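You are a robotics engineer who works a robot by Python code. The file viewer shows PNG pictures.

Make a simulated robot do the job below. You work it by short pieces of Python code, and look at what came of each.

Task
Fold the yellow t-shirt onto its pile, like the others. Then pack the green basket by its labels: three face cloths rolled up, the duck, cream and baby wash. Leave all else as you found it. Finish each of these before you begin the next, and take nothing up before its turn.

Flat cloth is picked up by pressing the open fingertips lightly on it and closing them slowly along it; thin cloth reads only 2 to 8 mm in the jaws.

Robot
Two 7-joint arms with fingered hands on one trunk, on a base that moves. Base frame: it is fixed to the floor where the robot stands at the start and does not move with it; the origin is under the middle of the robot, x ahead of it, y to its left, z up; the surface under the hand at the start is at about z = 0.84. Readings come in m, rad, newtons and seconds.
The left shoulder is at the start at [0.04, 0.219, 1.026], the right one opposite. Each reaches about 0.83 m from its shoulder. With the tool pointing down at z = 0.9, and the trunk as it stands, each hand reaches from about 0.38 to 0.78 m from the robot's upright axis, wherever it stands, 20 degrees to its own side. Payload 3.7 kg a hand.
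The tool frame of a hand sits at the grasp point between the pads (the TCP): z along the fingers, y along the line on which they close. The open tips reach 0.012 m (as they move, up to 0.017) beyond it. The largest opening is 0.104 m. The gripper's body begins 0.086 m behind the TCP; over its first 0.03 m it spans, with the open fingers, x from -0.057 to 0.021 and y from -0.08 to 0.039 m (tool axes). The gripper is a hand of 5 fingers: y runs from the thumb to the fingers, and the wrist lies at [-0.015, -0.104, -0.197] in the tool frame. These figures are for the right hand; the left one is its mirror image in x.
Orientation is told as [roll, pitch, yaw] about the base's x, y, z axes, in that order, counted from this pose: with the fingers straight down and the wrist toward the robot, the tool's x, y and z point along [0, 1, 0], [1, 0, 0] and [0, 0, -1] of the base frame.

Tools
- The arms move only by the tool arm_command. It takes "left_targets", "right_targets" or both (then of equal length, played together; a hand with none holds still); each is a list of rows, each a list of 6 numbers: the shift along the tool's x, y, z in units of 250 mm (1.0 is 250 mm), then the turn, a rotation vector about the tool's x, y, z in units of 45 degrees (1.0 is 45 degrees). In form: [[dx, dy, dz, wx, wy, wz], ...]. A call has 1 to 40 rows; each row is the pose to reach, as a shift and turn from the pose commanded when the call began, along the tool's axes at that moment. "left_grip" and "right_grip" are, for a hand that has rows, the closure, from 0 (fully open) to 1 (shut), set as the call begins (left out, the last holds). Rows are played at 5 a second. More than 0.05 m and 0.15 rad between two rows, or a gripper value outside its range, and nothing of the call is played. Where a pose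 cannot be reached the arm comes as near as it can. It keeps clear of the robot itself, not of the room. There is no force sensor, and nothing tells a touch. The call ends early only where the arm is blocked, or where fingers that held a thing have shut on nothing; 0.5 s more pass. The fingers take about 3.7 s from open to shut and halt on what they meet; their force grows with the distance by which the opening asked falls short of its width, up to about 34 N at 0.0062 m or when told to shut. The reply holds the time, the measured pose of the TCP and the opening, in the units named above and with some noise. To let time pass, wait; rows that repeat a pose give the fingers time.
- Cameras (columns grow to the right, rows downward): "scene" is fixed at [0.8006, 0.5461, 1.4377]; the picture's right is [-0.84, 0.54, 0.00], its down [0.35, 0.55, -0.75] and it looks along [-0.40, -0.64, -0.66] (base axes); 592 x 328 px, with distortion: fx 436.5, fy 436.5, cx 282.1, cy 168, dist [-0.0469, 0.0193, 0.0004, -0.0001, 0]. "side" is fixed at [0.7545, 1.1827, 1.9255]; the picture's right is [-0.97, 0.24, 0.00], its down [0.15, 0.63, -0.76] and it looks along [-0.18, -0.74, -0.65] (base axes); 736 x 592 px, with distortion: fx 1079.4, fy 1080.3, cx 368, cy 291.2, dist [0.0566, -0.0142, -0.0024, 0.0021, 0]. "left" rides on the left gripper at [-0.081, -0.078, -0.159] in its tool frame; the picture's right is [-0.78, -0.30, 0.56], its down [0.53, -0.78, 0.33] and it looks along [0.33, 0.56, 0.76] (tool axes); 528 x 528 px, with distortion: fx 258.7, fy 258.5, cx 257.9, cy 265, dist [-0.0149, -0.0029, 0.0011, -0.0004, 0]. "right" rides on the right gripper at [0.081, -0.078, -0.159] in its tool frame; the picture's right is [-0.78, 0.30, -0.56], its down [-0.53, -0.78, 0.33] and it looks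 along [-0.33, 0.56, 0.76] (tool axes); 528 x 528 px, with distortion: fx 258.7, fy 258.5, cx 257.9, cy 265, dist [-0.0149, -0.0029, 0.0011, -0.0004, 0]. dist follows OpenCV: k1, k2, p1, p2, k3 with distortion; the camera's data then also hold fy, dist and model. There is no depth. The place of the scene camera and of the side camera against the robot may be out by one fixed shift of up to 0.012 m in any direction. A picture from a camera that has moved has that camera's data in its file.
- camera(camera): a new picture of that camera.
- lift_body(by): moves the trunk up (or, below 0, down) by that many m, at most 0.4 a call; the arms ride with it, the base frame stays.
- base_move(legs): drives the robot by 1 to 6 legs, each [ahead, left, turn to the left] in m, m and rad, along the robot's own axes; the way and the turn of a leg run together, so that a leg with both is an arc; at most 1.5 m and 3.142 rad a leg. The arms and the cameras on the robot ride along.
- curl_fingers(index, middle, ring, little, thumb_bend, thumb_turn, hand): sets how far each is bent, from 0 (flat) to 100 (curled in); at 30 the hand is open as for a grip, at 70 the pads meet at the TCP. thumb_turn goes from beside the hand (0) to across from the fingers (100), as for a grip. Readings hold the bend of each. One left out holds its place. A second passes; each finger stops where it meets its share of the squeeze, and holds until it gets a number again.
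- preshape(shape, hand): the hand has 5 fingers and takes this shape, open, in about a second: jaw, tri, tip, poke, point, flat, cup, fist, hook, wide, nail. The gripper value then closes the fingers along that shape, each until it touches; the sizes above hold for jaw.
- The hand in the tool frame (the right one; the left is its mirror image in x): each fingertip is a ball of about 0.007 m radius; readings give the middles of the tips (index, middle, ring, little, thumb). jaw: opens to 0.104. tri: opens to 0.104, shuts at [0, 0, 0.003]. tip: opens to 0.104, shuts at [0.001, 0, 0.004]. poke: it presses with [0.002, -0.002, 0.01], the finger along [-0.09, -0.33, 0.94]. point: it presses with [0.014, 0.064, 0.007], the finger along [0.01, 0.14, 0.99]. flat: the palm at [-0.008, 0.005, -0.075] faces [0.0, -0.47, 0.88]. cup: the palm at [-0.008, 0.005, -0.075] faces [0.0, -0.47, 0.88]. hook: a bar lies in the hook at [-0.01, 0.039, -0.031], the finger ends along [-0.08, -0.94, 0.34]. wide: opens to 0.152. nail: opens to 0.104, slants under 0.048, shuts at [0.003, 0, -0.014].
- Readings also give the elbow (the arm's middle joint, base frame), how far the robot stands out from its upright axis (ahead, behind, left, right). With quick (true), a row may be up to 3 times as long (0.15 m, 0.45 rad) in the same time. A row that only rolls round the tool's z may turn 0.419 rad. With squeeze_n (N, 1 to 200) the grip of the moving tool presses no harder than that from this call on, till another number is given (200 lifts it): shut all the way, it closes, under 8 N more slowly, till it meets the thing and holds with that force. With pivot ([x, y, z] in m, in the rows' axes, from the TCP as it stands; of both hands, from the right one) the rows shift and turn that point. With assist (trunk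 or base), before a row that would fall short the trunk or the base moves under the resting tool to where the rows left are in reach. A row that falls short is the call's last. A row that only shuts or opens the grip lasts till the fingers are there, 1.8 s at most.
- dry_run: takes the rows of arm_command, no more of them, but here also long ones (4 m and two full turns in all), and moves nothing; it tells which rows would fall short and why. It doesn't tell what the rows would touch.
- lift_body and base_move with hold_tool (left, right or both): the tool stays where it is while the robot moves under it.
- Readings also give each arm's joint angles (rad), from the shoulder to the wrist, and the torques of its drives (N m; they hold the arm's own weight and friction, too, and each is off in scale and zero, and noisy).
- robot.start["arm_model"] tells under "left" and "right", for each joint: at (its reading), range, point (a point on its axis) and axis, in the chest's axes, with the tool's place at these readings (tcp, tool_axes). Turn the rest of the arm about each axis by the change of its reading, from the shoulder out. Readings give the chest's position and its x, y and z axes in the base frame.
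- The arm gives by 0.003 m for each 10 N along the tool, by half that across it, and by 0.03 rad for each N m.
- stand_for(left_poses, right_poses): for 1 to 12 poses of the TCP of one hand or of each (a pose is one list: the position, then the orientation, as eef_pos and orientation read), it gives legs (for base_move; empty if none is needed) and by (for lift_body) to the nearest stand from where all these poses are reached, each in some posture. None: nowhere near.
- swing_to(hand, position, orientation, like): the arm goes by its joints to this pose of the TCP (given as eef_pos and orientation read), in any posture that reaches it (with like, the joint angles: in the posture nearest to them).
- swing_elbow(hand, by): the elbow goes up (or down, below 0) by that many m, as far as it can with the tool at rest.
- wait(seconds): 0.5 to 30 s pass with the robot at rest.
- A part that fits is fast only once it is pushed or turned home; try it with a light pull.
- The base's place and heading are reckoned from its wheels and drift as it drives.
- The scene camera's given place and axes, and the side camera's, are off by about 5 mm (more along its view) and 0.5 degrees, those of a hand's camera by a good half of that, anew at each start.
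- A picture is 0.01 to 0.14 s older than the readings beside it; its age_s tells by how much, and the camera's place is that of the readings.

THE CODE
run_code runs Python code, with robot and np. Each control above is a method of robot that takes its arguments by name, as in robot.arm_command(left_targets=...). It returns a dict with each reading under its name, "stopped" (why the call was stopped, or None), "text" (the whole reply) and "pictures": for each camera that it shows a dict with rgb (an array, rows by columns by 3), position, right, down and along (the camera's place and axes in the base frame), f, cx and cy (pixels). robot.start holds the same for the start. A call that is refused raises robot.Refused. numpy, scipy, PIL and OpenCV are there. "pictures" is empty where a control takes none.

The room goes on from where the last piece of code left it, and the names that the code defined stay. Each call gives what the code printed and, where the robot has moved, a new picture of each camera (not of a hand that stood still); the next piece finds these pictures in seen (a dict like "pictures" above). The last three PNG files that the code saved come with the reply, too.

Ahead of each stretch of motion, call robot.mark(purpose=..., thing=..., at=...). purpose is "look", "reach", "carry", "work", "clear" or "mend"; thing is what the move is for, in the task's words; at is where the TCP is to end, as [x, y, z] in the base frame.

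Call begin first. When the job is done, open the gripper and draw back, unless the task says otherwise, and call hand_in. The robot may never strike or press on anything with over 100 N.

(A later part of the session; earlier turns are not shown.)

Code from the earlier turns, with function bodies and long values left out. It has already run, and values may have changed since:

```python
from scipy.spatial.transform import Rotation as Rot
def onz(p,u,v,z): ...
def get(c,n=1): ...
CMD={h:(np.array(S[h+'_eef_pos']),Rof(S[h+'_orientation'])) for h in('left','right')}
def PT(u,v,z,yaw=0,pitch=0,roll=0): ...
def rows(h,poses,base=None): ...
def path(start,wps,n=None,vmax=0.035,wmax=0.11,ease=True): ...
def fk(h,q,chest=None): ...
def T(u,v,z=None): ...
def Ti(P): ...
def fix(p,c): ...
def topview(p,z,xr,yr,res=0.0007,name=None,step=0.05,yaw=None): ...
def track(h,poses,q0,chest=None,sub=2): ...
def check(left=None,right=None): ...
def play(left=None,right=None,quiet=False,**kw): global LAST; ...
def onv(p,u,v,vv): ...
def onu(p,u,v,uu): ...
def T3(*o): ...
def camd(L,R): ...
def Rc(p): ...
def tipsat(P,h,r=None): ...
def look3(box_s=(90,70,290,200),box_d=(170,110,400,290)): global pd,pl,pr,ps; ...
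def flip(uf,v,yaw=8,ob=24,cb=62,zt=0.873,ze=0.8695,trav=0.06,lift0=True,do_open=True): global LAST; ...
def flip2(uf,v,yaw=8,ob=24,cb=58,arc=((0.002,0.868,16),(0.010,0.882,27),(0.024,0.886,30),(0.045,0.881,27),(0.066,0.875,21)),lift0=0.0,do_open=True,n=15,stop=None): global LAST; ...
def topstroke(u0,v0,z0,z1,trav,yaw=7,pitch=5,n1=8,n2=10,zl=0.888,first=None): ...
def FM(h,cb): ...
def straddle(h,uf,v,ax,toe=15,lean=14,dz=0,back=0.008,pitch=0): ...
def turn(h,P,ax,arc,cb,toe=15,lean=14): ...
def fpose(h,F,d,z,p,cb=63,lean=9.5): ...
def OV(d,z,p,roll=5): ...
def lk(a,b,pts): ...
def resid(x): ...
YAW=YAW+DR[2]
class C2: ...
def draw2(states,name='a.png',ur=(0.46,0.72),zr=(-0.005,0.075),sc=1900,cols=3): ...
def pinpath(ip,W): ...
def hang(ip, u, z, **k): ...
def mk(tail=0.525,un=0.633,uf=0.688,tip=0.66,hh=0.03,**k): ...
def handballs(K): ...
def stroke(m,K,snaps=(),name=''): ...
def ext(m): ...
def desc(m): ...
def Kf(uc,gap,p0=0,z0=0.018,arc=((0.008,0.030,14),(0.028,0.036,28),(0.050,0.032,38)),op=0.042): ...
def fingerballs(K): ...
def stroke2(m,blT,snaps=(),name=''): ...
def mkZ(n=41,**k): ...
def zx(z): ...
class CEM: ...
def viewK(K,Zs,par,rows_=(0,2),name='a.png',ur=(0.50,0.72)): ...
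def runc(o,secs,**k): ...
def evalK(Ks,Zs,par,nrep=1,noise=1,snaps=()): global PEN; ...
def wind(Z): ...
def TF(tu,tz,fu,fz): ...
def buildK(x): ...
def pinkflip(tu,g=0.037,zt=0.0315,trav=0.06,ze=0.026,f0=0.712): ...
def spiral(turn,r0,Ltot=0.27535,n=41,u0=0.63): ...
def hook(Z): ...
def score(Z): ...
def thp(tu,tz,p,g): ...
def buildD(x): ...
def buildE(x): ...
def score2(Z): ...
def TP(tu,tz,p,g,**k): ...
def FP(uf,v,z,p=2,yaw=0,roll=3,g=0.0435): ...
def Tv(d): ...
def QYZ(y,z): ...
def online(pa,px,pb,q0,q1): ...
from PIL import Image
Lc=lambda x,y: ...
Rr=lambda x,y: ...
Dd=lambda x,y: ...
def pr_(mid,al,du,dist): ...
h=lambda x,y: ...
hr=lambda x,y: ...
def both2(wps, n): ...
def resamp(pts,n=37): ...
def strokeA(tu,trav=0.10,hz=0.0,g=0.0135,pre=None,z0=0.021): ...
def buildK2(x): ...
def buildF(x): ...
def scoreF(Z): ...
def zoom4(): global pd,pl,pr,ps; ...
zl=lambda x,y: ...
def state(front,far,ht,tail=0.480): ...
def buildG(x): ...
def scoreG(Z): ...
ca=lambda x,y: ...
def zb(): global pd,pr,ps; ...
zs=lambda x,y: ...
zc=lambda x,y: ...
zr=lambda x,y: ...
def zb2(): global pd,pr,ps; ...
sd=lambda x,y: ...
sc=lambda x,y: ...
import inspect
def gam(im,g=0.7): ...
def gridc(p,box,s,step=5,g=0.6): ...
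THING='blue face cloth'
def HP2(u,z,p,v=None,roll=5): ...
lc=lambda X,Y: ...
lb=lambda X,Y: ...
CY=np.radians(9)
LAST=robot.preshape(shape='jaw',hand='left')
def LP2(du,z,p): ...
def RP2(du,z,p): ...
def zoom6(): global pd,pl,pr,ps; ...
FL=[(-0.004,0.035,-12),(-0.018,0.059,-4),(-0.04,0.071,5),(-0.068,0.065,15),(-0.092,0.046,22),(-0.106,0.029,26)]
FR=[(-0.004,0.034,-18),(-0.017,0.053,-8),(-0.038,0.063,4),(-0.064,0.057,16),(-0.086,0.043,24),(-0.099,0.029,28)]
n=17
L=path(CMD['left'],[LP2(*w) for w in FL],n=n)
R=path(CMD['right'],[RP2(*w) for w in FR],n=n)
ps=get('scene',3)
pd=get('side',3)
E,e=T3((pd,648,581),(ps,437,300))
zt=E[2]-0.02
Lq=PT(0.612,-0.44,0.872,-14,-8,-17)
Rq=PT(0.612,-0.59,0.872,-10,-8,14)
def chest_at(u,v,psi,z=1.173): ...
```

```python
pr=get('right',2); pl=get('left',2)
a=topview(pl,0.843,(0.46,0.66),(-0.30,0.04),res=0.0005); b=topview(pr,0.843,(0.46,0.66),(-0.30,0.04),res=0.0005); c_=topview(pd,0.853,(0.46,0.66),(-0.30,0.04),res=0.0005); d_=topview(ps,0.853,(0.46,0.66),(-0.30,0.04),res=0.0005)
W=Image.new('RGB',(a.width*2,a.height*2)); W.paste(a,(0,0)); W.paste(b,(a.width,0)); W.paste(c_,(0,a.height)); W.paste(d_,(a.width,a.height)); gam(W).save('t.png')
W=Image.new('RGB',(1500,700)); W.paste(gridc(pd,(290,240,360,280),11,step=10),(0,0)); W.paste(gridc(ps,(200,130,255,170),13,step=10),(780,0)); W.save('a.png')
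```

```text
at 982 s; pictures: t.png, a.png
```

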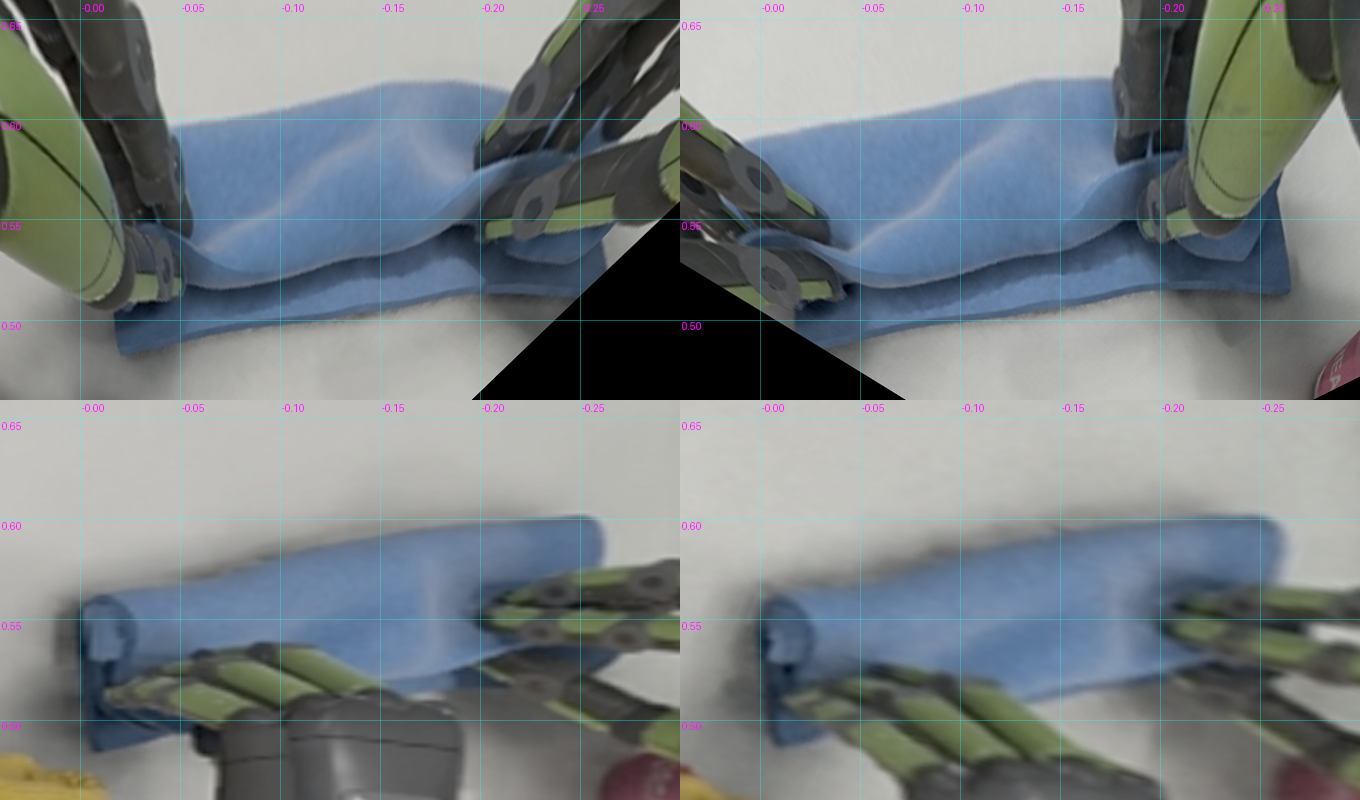

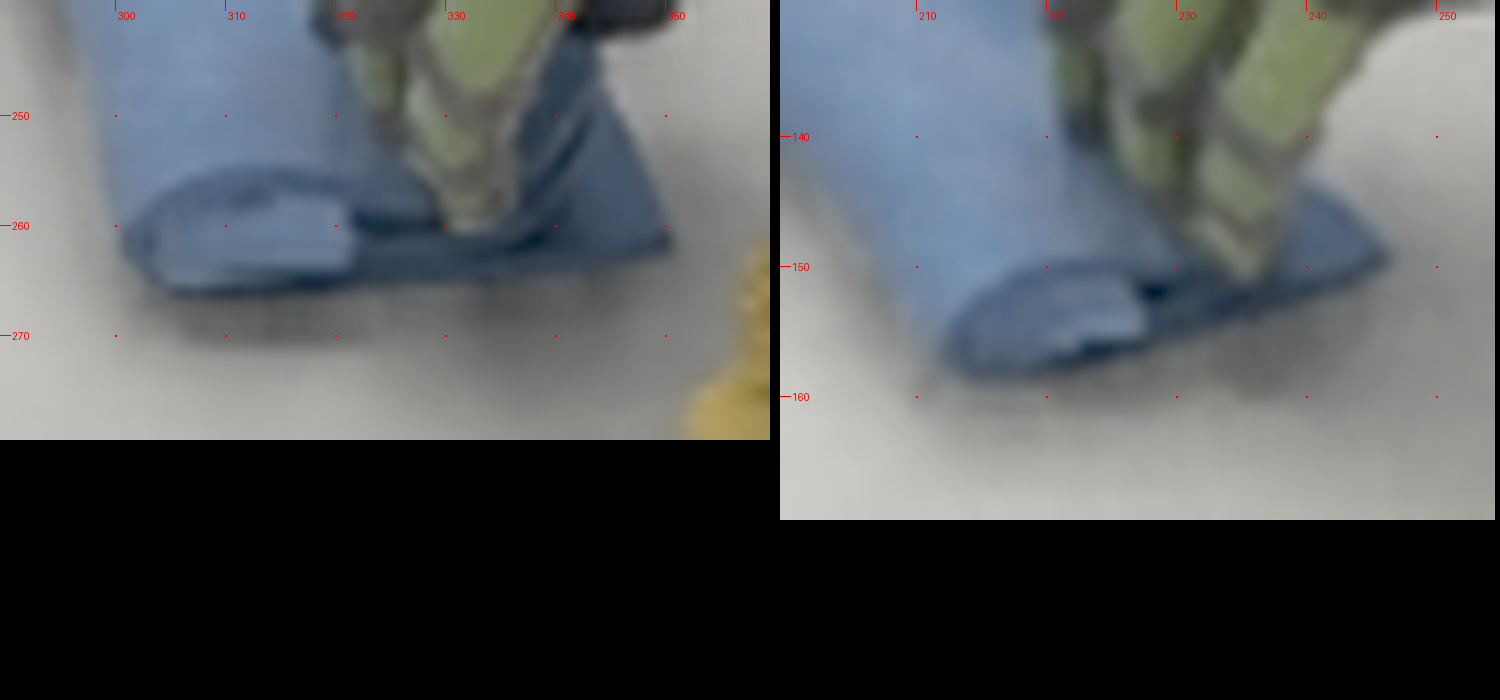

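```python
def wd(bu,bv,psi,Lq,Rq,z=1.173):
    c_,s_=np.cos(np.radians(psi)),np.sin(np.radians(psi)); out=[]
    for P,sg in [(Lq,1),(Rq,-1)]:
        S=np.array([bu+0.043*c_-sg*0.22*s_,bv+0.043*s_+sg*0.22*c_,z]); Wp=Ti(P[0]+P[1]@[sg*0.015,-0.104,-0.197]); out.append(float(np.linalg.norm(Wp-S).round(3)))
    return out
for ly,ry,ll,rl in [(-9,6,17,13),(-14,-6,18,14),(-16,-10,19,15)]:
    for p in (0,-10):
        Lq=PT(0.64,-0.44,0.895,ly,p,-ll); Rq=PT(0.64,-0.59,0.895,ry,p,rl)
        d=np.linalg.norm((Lq[0]+Lq[1]@[-0.081,-0.078,-0.159])-(Rq[0]+Rq[1]@[0.081,-0.078,-0.159]))
        print(ly,ry,p,'cam %.3f'%d,[wd(*b,Lq,Rq) for b in [(0.17,-0.04,-24),(0.19,-0.04,-22),(0.19,-0.05,-22),(0.20,-0.045,-22)]])
print(Ti(fk('left',LAST['left_joint angles'])[2][1]),Ti(fk('right',LAST['right_joint angles'])[2][1]))
```

```text
-9 6 0 cam 0.097 [[0.563, 0.59], [0.561, 0.569], [0.553, 0.562], [0.553, 0.559]]
-9 6 -10 cam 0.089 [[0.581, 0.61], [0.578, 0.589], [0.57, 0.582], [0.569, 0.578]]
-14 -6 0 cam 0.094 [[0.558, 0.568], [0.556, 0.547], [0.547, 0.541], [0.547, 0.537]]
-14 -6 -10 cam 0.090 [[0.578, 0.593], [0.575, 0.572], [0.567, 0.565], [0.566, 0.561]]
-16 -10 0 cam 0.098 [[0.555, 0.562], [0.553, 0.542], [0.544, 0.535], [0.544, 0.531]]
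-16 -10 -10 cam 0.095 [[0.576, 0.589], [0.573, 0.567], [0.565, 0.561], [0.564, 0.557]]
[0.0745 0.2153 1.1745] [ 0.0756 -0.2229  1.1733]
at 982 s; pictures: none, as the robot has not moved
```

```python
def LP3(du,z,p): return PT(uL3+du*np.cos(CY),vL3+du*np.sin(CY),0.842+z,-5,p,-18)
def RP3(du,z,p): return PT(uR3+du*np.cos(CY),vR3+du*np.sin(CY),0.842+z,3,p,14)
uL3,vL3=0.555,-0.045; uR3,vR3=0.584,-0.196
robot.mark(purpose='reach',thing=THING,at=list(map(float,RP3(0,0.0215,-16)[0])))
L=path(CMD['left'],[LP2(-0.113,0.028,22),LP2(-0.121,0.029,17)],n=6); R=path(CMD['right'],[RP2(-0.106,0.028,24),RP2(-0.114,0.029,19)],n=6)
L+=path(L[-1],[LP2(-0.119,0.05,10),LP3(-0.025,0.06,-3),LP3(0,0.05,-12)],n=11); R+=path(R[-1],[RP2(-0.112,0.05,11),RP3(-0.022,0.062,-4),RP3(0,0.052,-16)],n=11)
print(camd(L,R))
if check(L,R) and camd(L,R).min()>=0.09:
    r=play(L,R,left_grip=0.63,right_grip=0.63,squeeze_n=10)
    zoom6()
    a=topview(pl,0.853,(0.46,0.66),(-0.30,0.04),res=0.0005); b=topview(pr,0.853,(0.46,0.66),(-0.30,0.04),res=0.0005)
    W=Image.new('RGB',(a.width*2,a.height)); W.paste(a,(0,0)); W.paste(b,(a.width,0)); gam(W).save('t.png')
```

```text
[0.12 0.12 0.11 0.11 0.11 0.11 0.11 0.11 0.11 0.1  0.1  0.1  0.1  0.1
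 0.1  0.1  0.1 ]
left elbow lowest [0.3374 0.3157 1.0267] last [0.3688 0.2991 1.0884] v range 0.2991 0.3187 wrist last [0.4977 0.0355 1.0926] maxerr 0.0000 q [ 1.28  0.33 -1.43  1.54  0.99 -1.17  1.28]
right elbow lowest [ 0.186  -0.5007  1.0653] last [ 0.305  -0.4371  1.1233] v range -0.5042 -0.4371 wrist last [ 0.5386 -0.2607  1.1033] maxerr 0.0000 q [ 1.35  0.81 -1.46  1.52  1.34 -1.09  0.8 ]
every row is in reach
left T [ 0.5545 -0.0443  0.8925] err [-0.0005  0.0007  0.0005] ang [0.2 0.  0. ] w 0.0377 elbow [0.3681 0.3026 1.0882] 
   q [1.281, 0.326, -1.426, 1.552, 0.99, -1.189, 1.297] tau [10.35, 0.21, 7.67, 2.48, -0.53, 0.37, -0.25] 
   idx [-0.0063, 0.0271, 0.0037] [ 0.5799 -0.0536  0.8853] th [-0.0001, -0.0281, 0.0029] [ 0.5265 -0.0429  0.8957] [55.0, 55.0, 55.0, 55.0, 56.0, 100.0]
right T [ 0.5842 -0.1942  0.8947] err [0.0002 0.0018 0.0007] ang [0.  0.1 0.1] w 0.0377 elbow [ 0.3033 -0.4363  1.1241] 
   q [1.346, 0.812, -1.449, 1.538, 1.332, -1.105, 0.801] tau [14.13, 2.1, 6.35, 1.09, -0.18, 0.69, 0.09] 
   idx [0.006, 0.026, 0.0042] [ 0.6081 -0.186   0.885 ] th [-0.0003, -0.0284, 0.0033] [ 0.556  -0.1952  0.8994] [55.0, 55.0, 55.0, 55.0, 56.0, 100.0]
at 985 s; pictures: scene, right, left, side, a.png, t.png
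```

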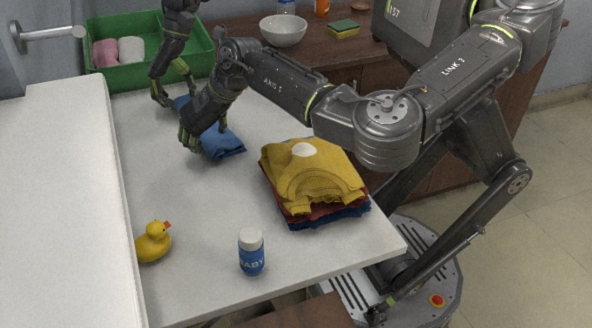

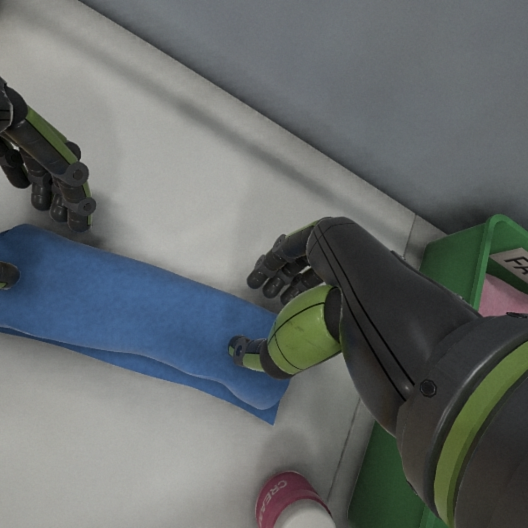

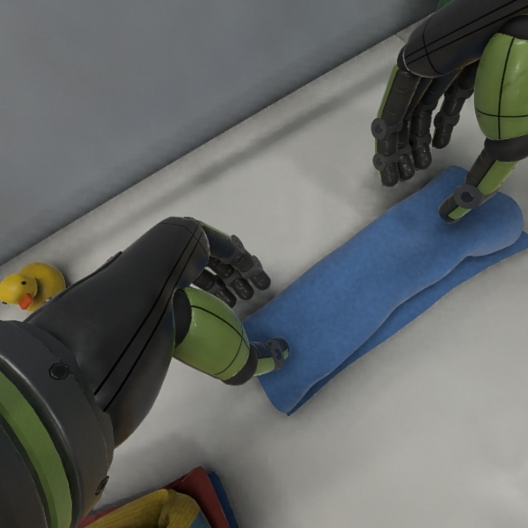

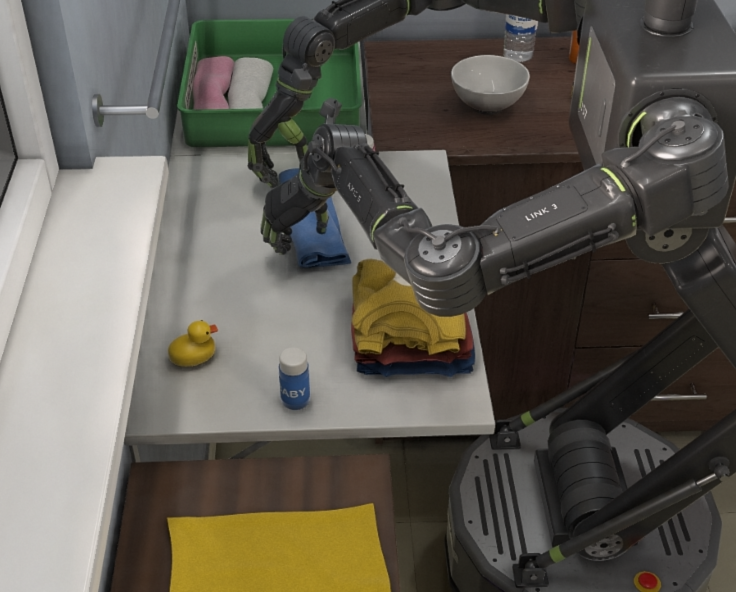

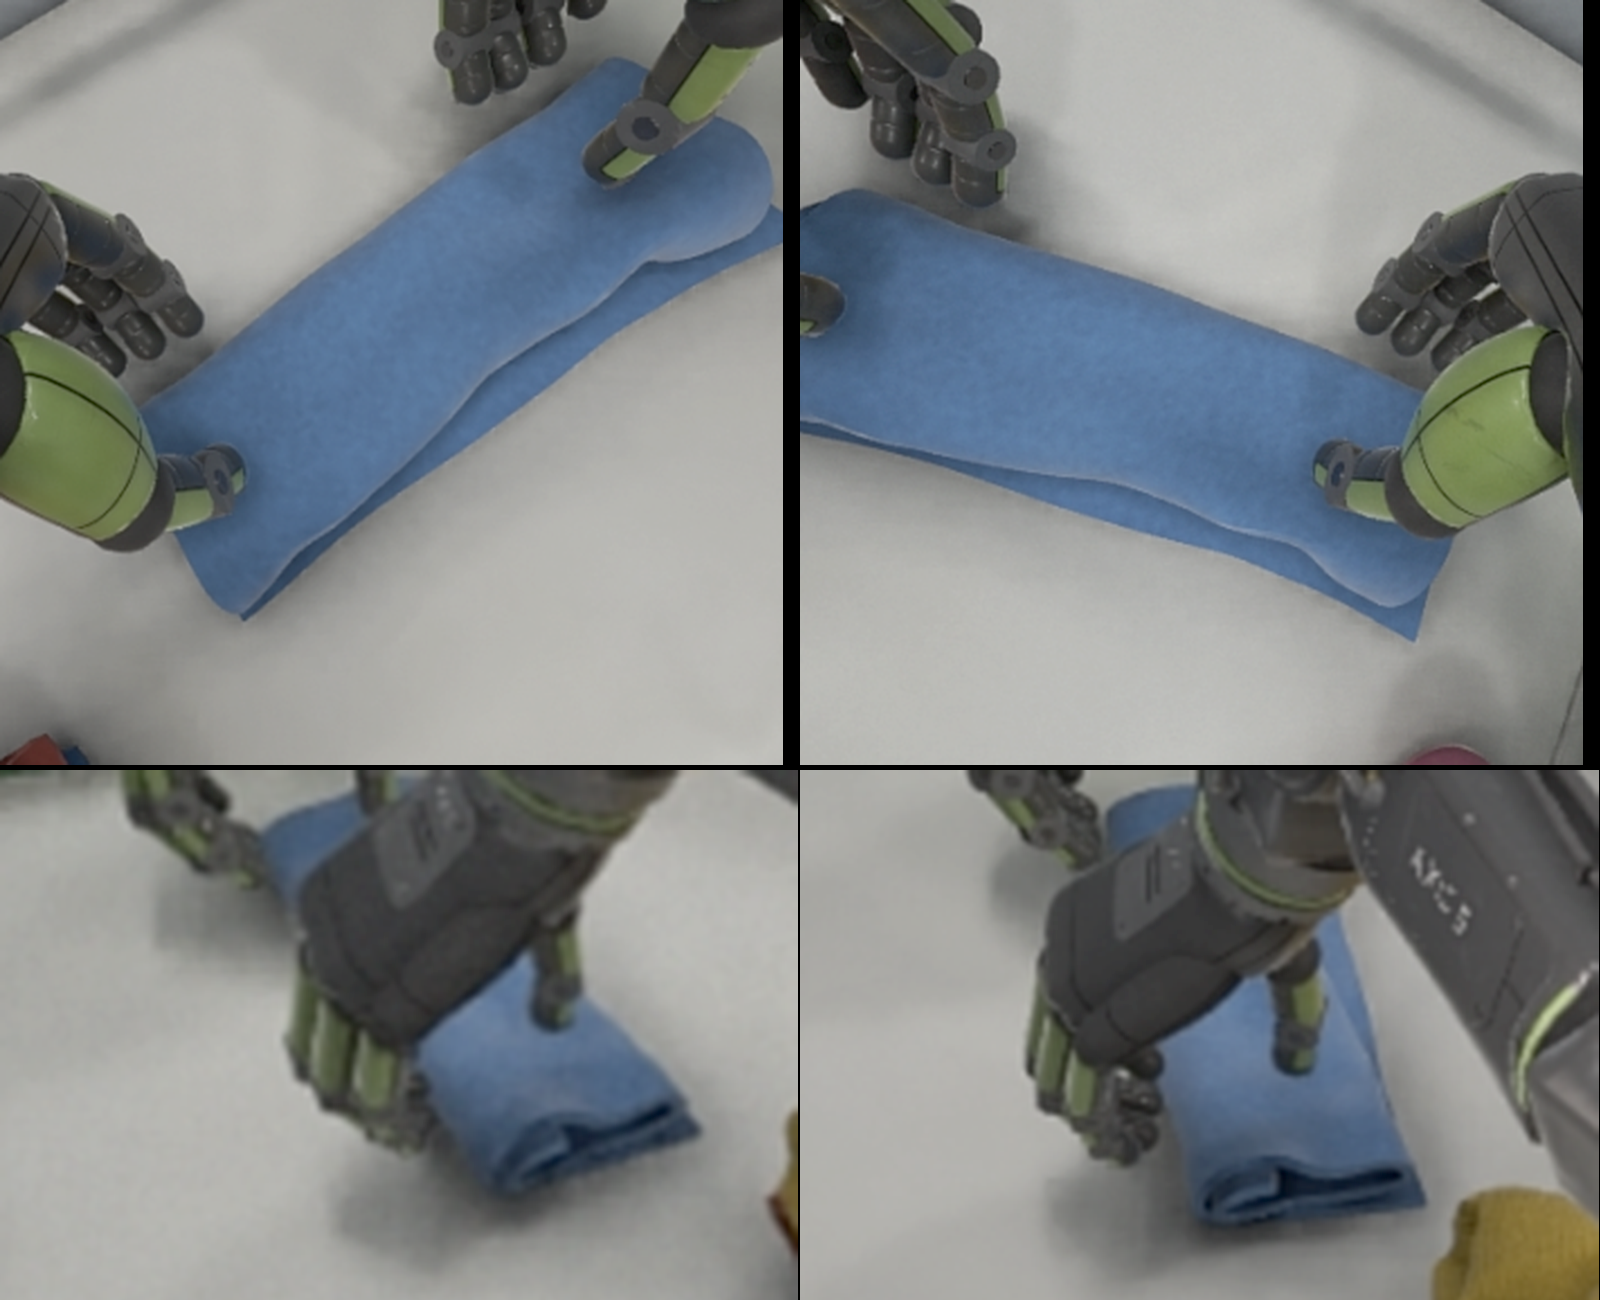

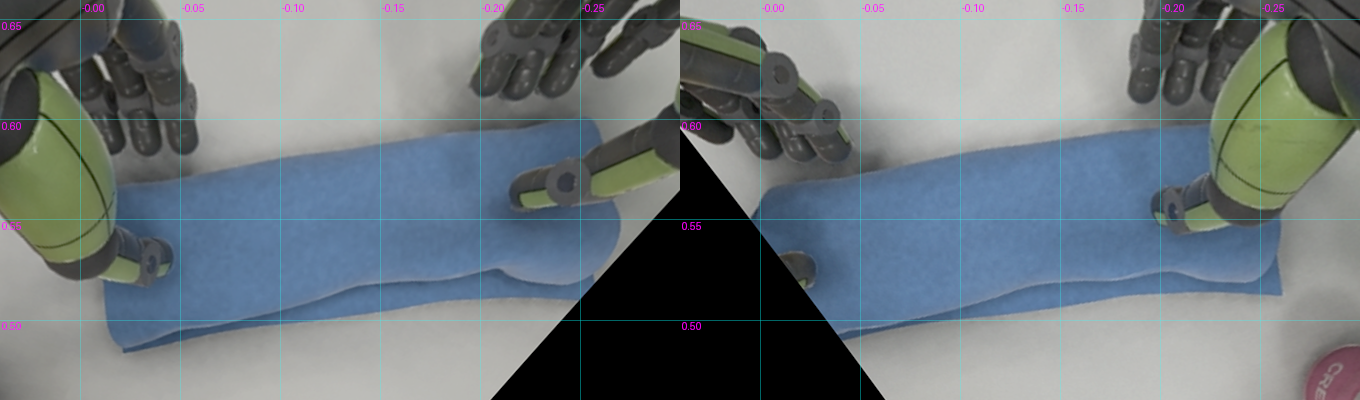

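```python
uL3,vL3=0.511,-0.050; uR3,vR3=0.541,-0.200
robot.mark(purpose='mend',thing=THING,at=list(map(float,RP3(0.105,0.03,-22)[0])))
L=path(CMD['left'],[LP3(0.006,0.048,6),LP3(0,0.0226,13)],n=9); R=path(CMD['right'],[RP3(0.006,0.05,5),RP3(0,0.0226,13)],n=9)
print(camd(L,R)); print(tipsat(L[-1],'left')); print(tipsat(R[-1],'right'))
if check(L,R) and camd(L,R).min()>=0.09:
    r=play(L,R,squeeze_n=10)
    zoom6()
```

```text
[0.1 0.1 0.1 0.1 0.1 0.1 0.1 0.1 0.1]
[[ 0.537  -0.0594  0.8692]
 [ 0.5391 -0.0433  0.8636]
 [ 0.5412 -0.0264  0.8623]
 [ 0.5431 -0.009   0.8695]
 [ 0.4842 -0.0487  0.8556]]
[[ 0.5665 -0.1918  0.8679]
 [ 0.5694 -0.2092  0.8642]
 [ 0.5703 -0.2239  0.8647]
 [ 0.5702 -0.2427  0.8725]
 [ 0.5141 -0.2009  0.855 ]]
left elbow lowest [0.3413 0.3282 1.0386] last [0.3413 0.3282 1.0386] v range 0.3056 0.3282 wrist last [0.3752 0.0374 1.0193] maxerr 0.0000 q [ 1.1   0.42 -1.58  1.93  0.22 -1.19  1.7 ]
right elbow lowest [ 0.222  -0.4932  1.0896] last [ 0.222  -0.4932  1.0896] v range -0.4932 -0.4473 wrist last [ 0.4004 -0.2697  1.024 ] maxerr 0.0000 q [ 1.04  1.08 -1.44  2.02  0.41 -0.75  1.38]
every row is in reach
left T [ 0.5104 -0.0486  0.8657] err [-0.0006  0.0014  0.0011] ang [ 0.  -0.   0.2] w 0.0377 elbow [0.3384 0.3303 1.0378] 
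   q [1.096, 0.422, -1.569, 1.934, 0.218, -1.197, 1.693] tau [7.62, 0.06, 6.56, 3.16, -0.79, 0.28, -0.25] 
   idx [-0.0063, 0.0271, 0.0037] [ 0.5365 -0.058   0.8703] th [-0.0001, -0.0281, 0.0029] [ 0.4836 -0.0474  0.8567] [55.0, 55.0, 55.0, 55.0, 56.0, 100.0]
right T [ 0.5411 -0.1978  0.8658] err [0.0001 0.0022 0.0012] ang [-0.   0.2 -0. ] w 0.0377 elbow [ 0.2211 -0.4902  1.092 ] 
   q [1.042, 1.082, -1.445, 2.021, 0.415, -0.757, 1.381] tau [10.46, 3.73, 5.57, 1.52, -0.51, 0.5, 0.02] 
   idx [0.006, 0.026, 0.0042] [ 0.5666 -0.1896  0.869 ] th [-0.0003, -0.0284, 0.0033] [ 0.5141 -0.1987  0.8563] [55.0, 55.0, 55.0, 55.0, 56.0, 100.0]
at 988 s; pictures: scene, right, left, side, a.png
```

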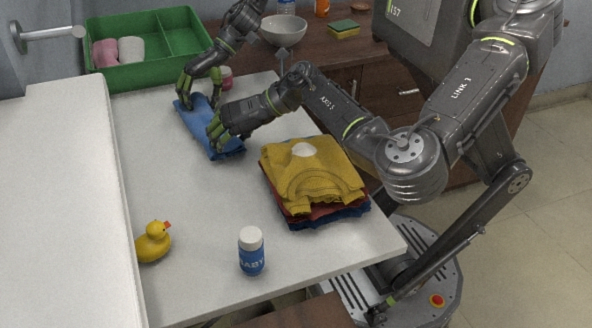

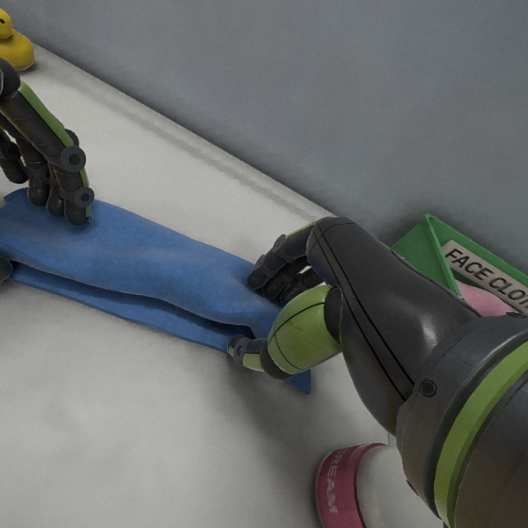

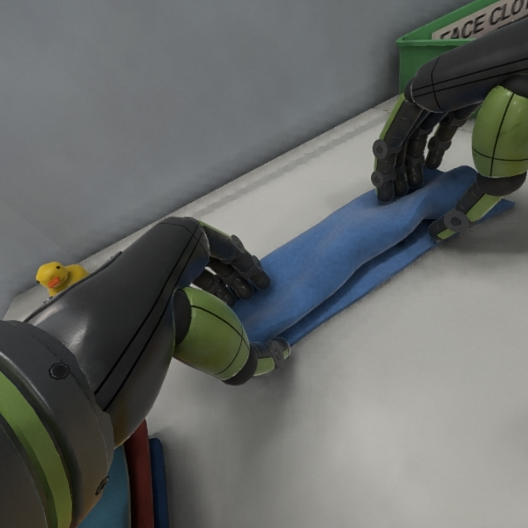

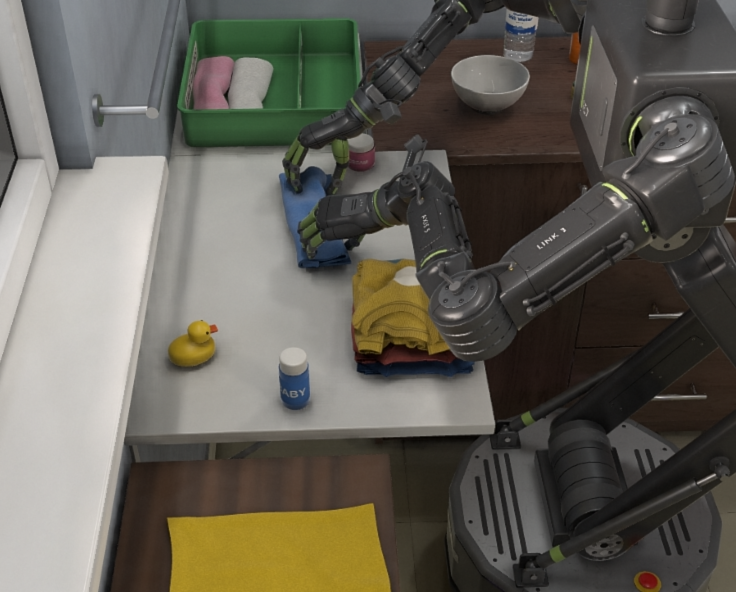

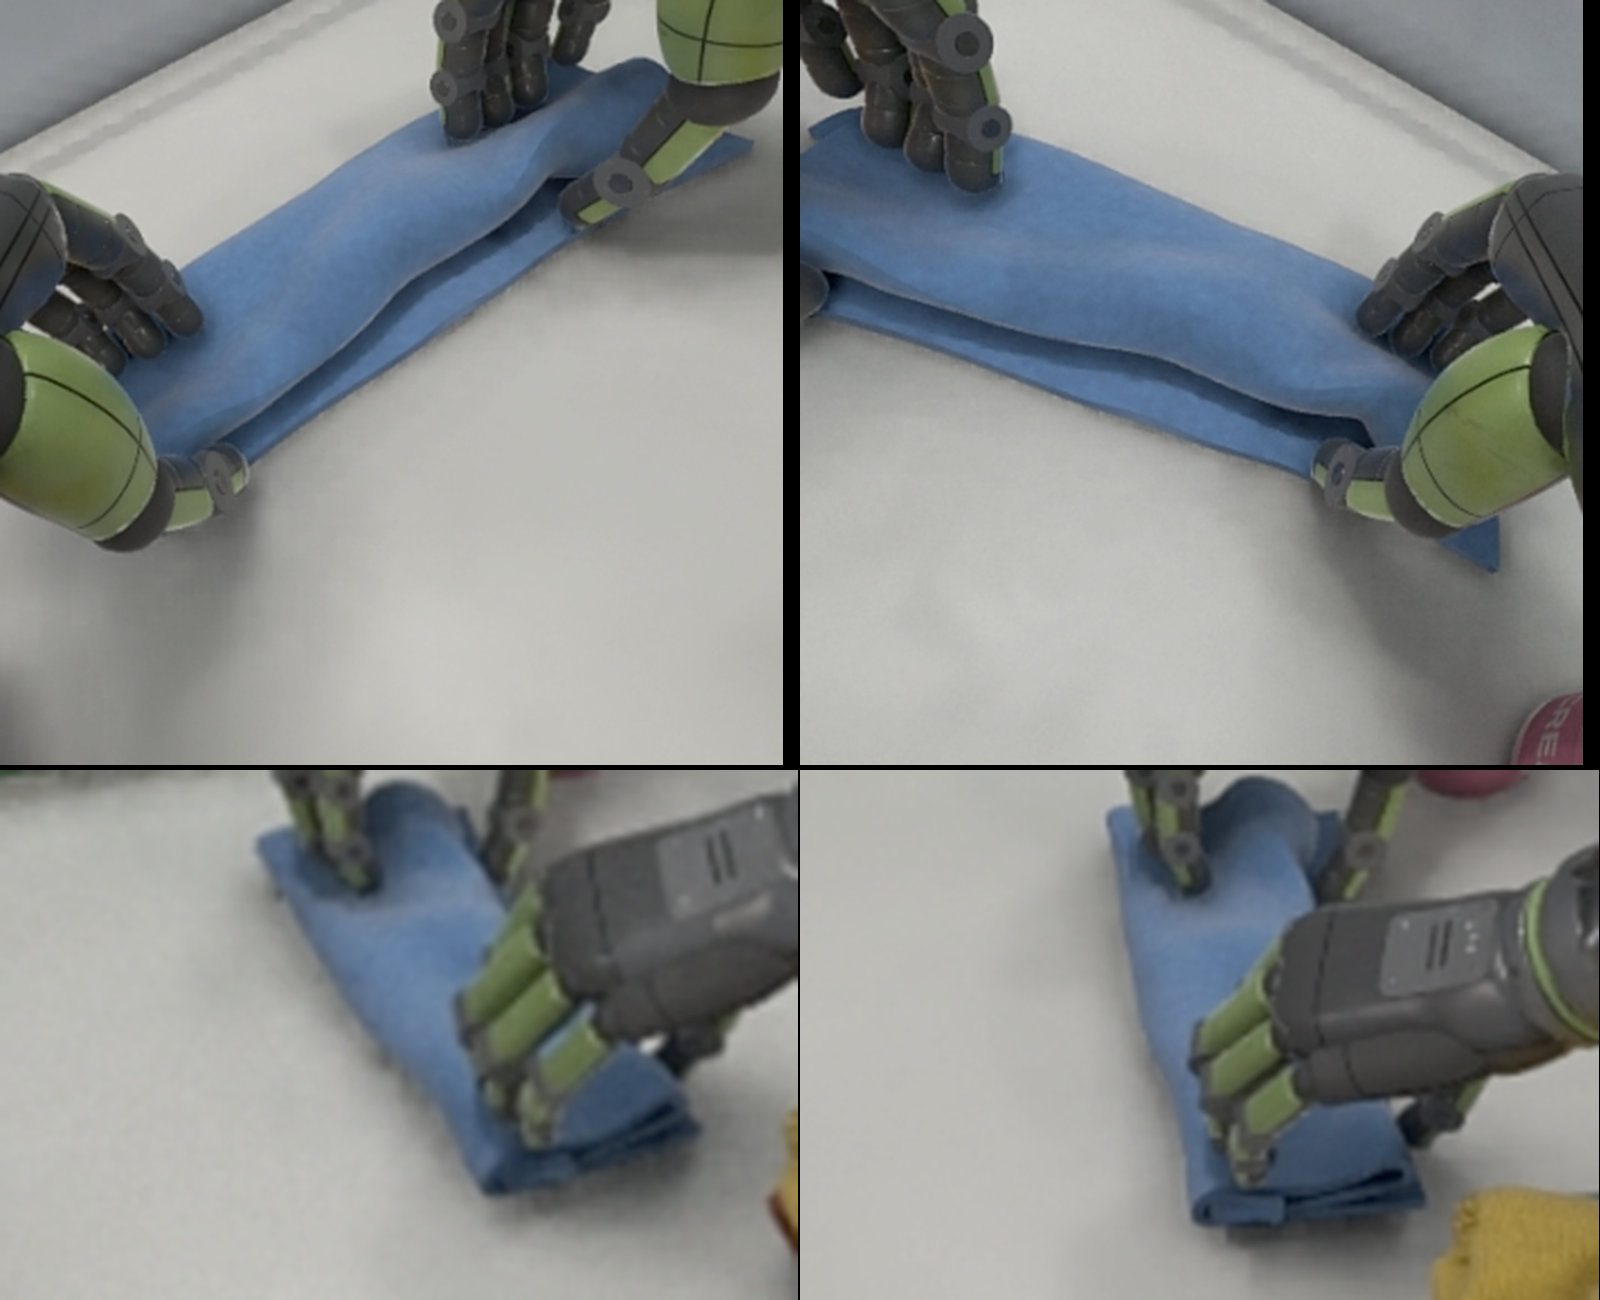

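```python
print(LAST['text'])
look3((110,60,310,190),(190,110,420,290))
zoom6()
```

```text
clock: 987.6
left_eef_pos: [0.4913, -0.146, 0.8657]
left_orientation: [-0.314, -0.227, -0.279]
left_width: 0.0377
left_shape: jaw
left_bend: [55.0, 55.0, 55.0, 55.0, 56.0, 100.0]
left_fingertips: [[-0.0063, 0.0271, 0.0037], [0.0109, 0.0265, 0.004], [0.0275, 0.0268, 0.0001], [0.042, 0.0288, -0.0119], [-0.0001, -0.0281, 0.0029]]
left_joint angles: [1.096, 0.422, -1.569, 1.934, 0.218, -1.197, 1.693]
left_joint torques: [7.62, 0.06, 6.56, 3.16, -0.79, 0.28, -0.25]
left_elbow: [0.396, 0.2591, 1.0378]
right_eef_pos: [0.4925, -0.2983, 0.8658]
right_orientation: [0.243, -0.223, -0.143]
right_width: 0.0377
right_shape: jaw
right_bend: [55.0, 55.0, 55.0, 55.0, 56.0, 100.0]
right_fingertips: [[0.006, 0.026, 0.0042], [-0.012, 0.0271, 0.0039], [-0.0262, 0.0273, -0.0001], [-0.0425, 0.028, -0.0123], [-0.0003, -0.0284, 0.0033]]
right_joint angles: [1.042, 1.082, -1.445, 2.021, 0.415, -0.757, 1.381]
right_joint torques: [10.46, 3.73, 5.57, 1.52, -0.51, 0.5, 0.02]
right_elbow: [0.1219, -0.5231, 1.092]
left joints allow a turn about the tool's z of: [4.363, -1.92]
right joints allow a turn about the tool's z of: [2.269, -0.524]
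trunk travel left (down, up): [-0.41, 0.061]
robot x, y, heading: [0.0326, -0.0091, -0.191]
stands out: [0.56, 0.34, 0.39, 0.56]
chest position: [0.0359, -0.0087, 1.1739]
chest axes: [[0.9815, -0.1914, -0.0018], [0.1914, 0.9815, 0.0011], [0.0015, -0.0014, 1.0]]
at 988 s; pictures: h.png, s.png, a.png
```

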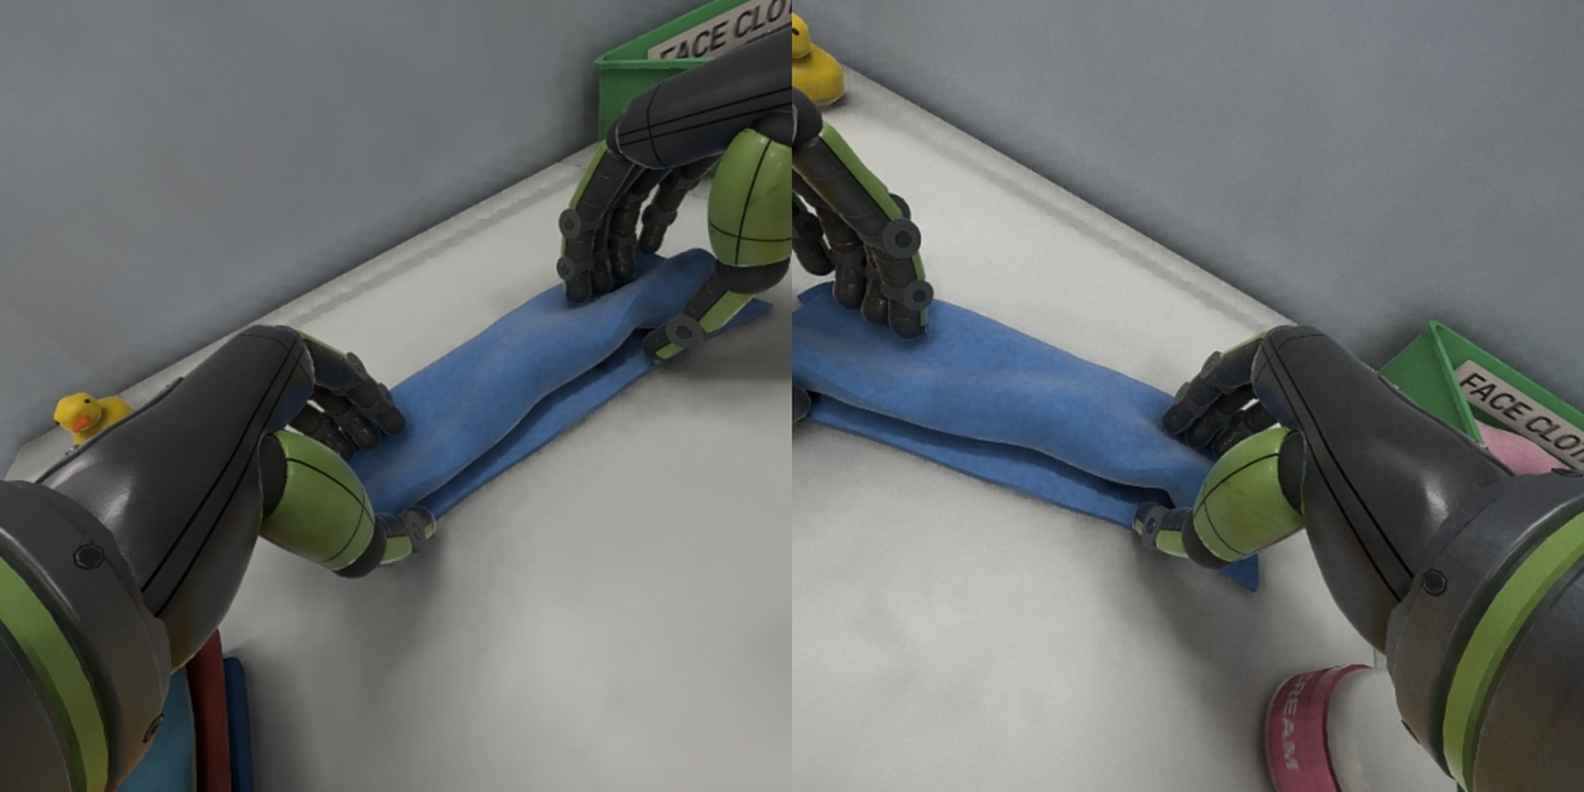

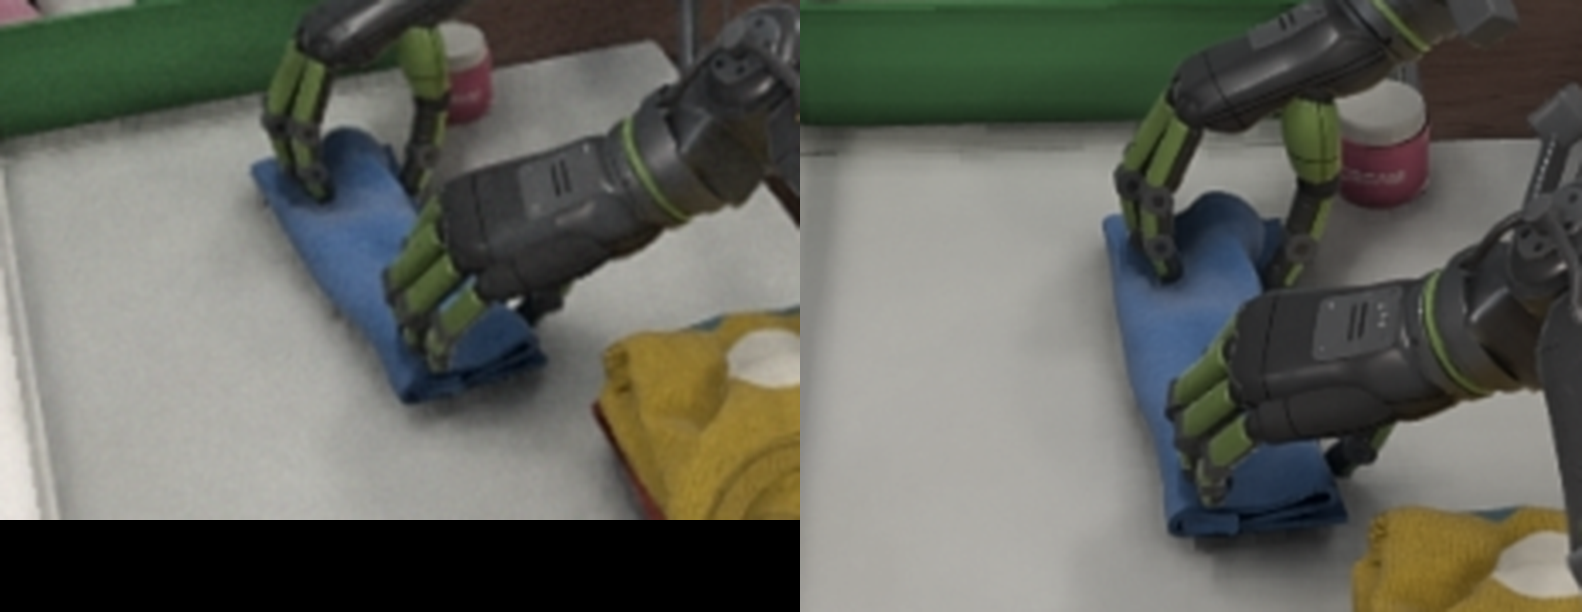

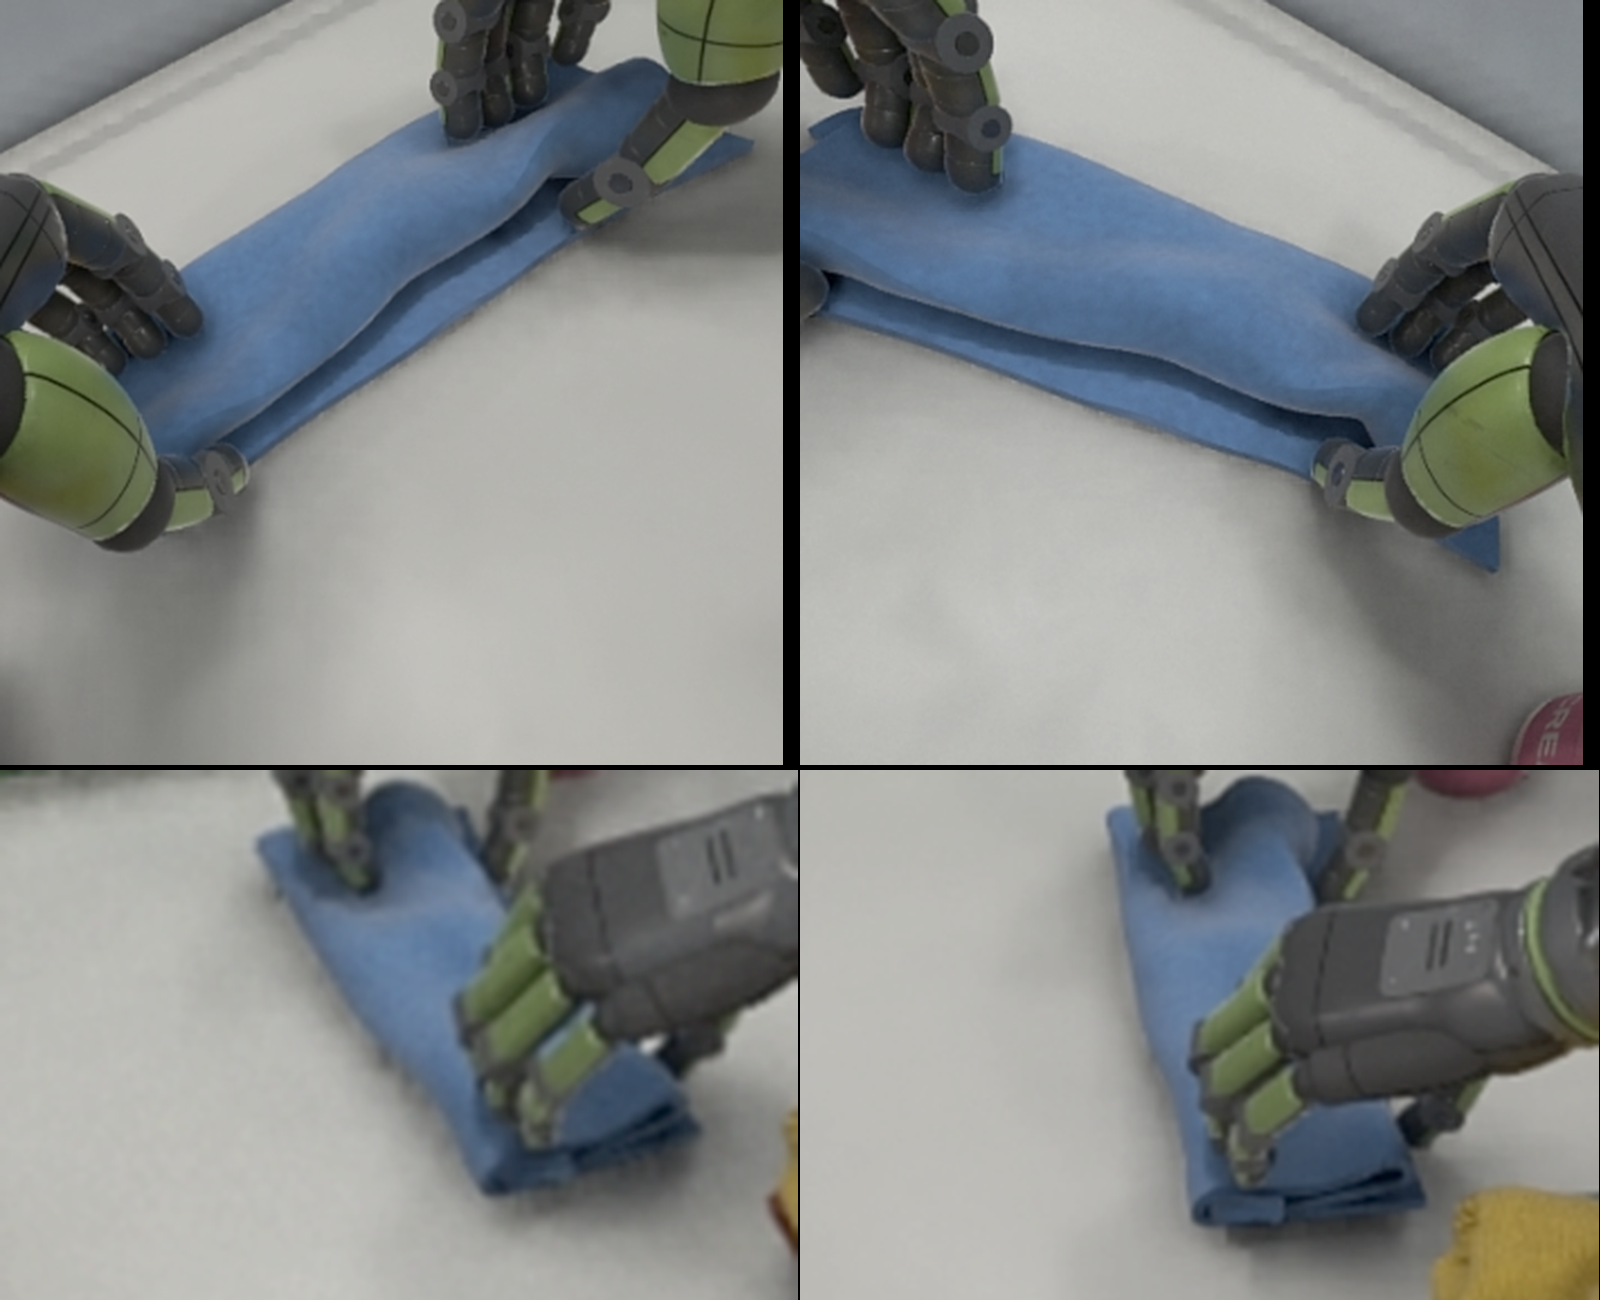

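```python
robot.mark(purpose='mend',thing=THING,at=[float(x) for x in RP3(0,0.026,13)[0]])
L=path(CMD['left'],[LP3(0.002,0.0255,13)],n=7); R=path(CMD['right'],[RP3(0.002,0.0255,13)],n=7)
r=play(L,R,left_grip=1.0,right_grip=1.0,squeeze_n=10)
print(r['left_width'],r['right_width'])
zoom6()
```

```text
left T [ 0.512  -0.049   0.8681] err [-0.001   0.0007  0.0006] ang [ 0.  -0.1 -0. ] w 0.0 elbow [0.3393 0.3305 1.0399] 
   q [1.101, 0.421, -1.567, 1.932, 0.225, -1.194, 1.686] tau [7.59, -0.05, 6.29, 2.23, -0.42, -0.12, -0.34] 
   idx [-0.0074, 0.0044, 0.005] [ 0.5161 -0.058   0.8667] th [-0.0005, -0.0111, 0.0041] [ 0.5019 -0.0499  0.8619] [67.0, 70.0, 72.0, 72.0, 70.0, 100.0]
right T [ 0.5427 -0.1977  0.8683] err [-0.0003  0.002   0.0008] ang [-0.   0.3  0.1] w 0.0 elbow [ 0.2221 -0.4898  1.0931] 
   q [1.051, 1.08, -1.445, 2.019, 0.431, -0.761, 1.37] tau [9.66, 4.04, 5.49, 1.93, -0.52, 0.43, 0.09] 
   idx [0.007, 0.0092, 0.0059] [ 0.5521 -0.1889  0.8664] th [-0.0017, -0.0132, 0.0041] [ 0.5308 -0.199   0.8611] [67.0, 67.0, 71.0, 71.0, 70.0, 100.0]
0.0 0.0
at 991 s; pictures: scene, right, left, side, a.png
```

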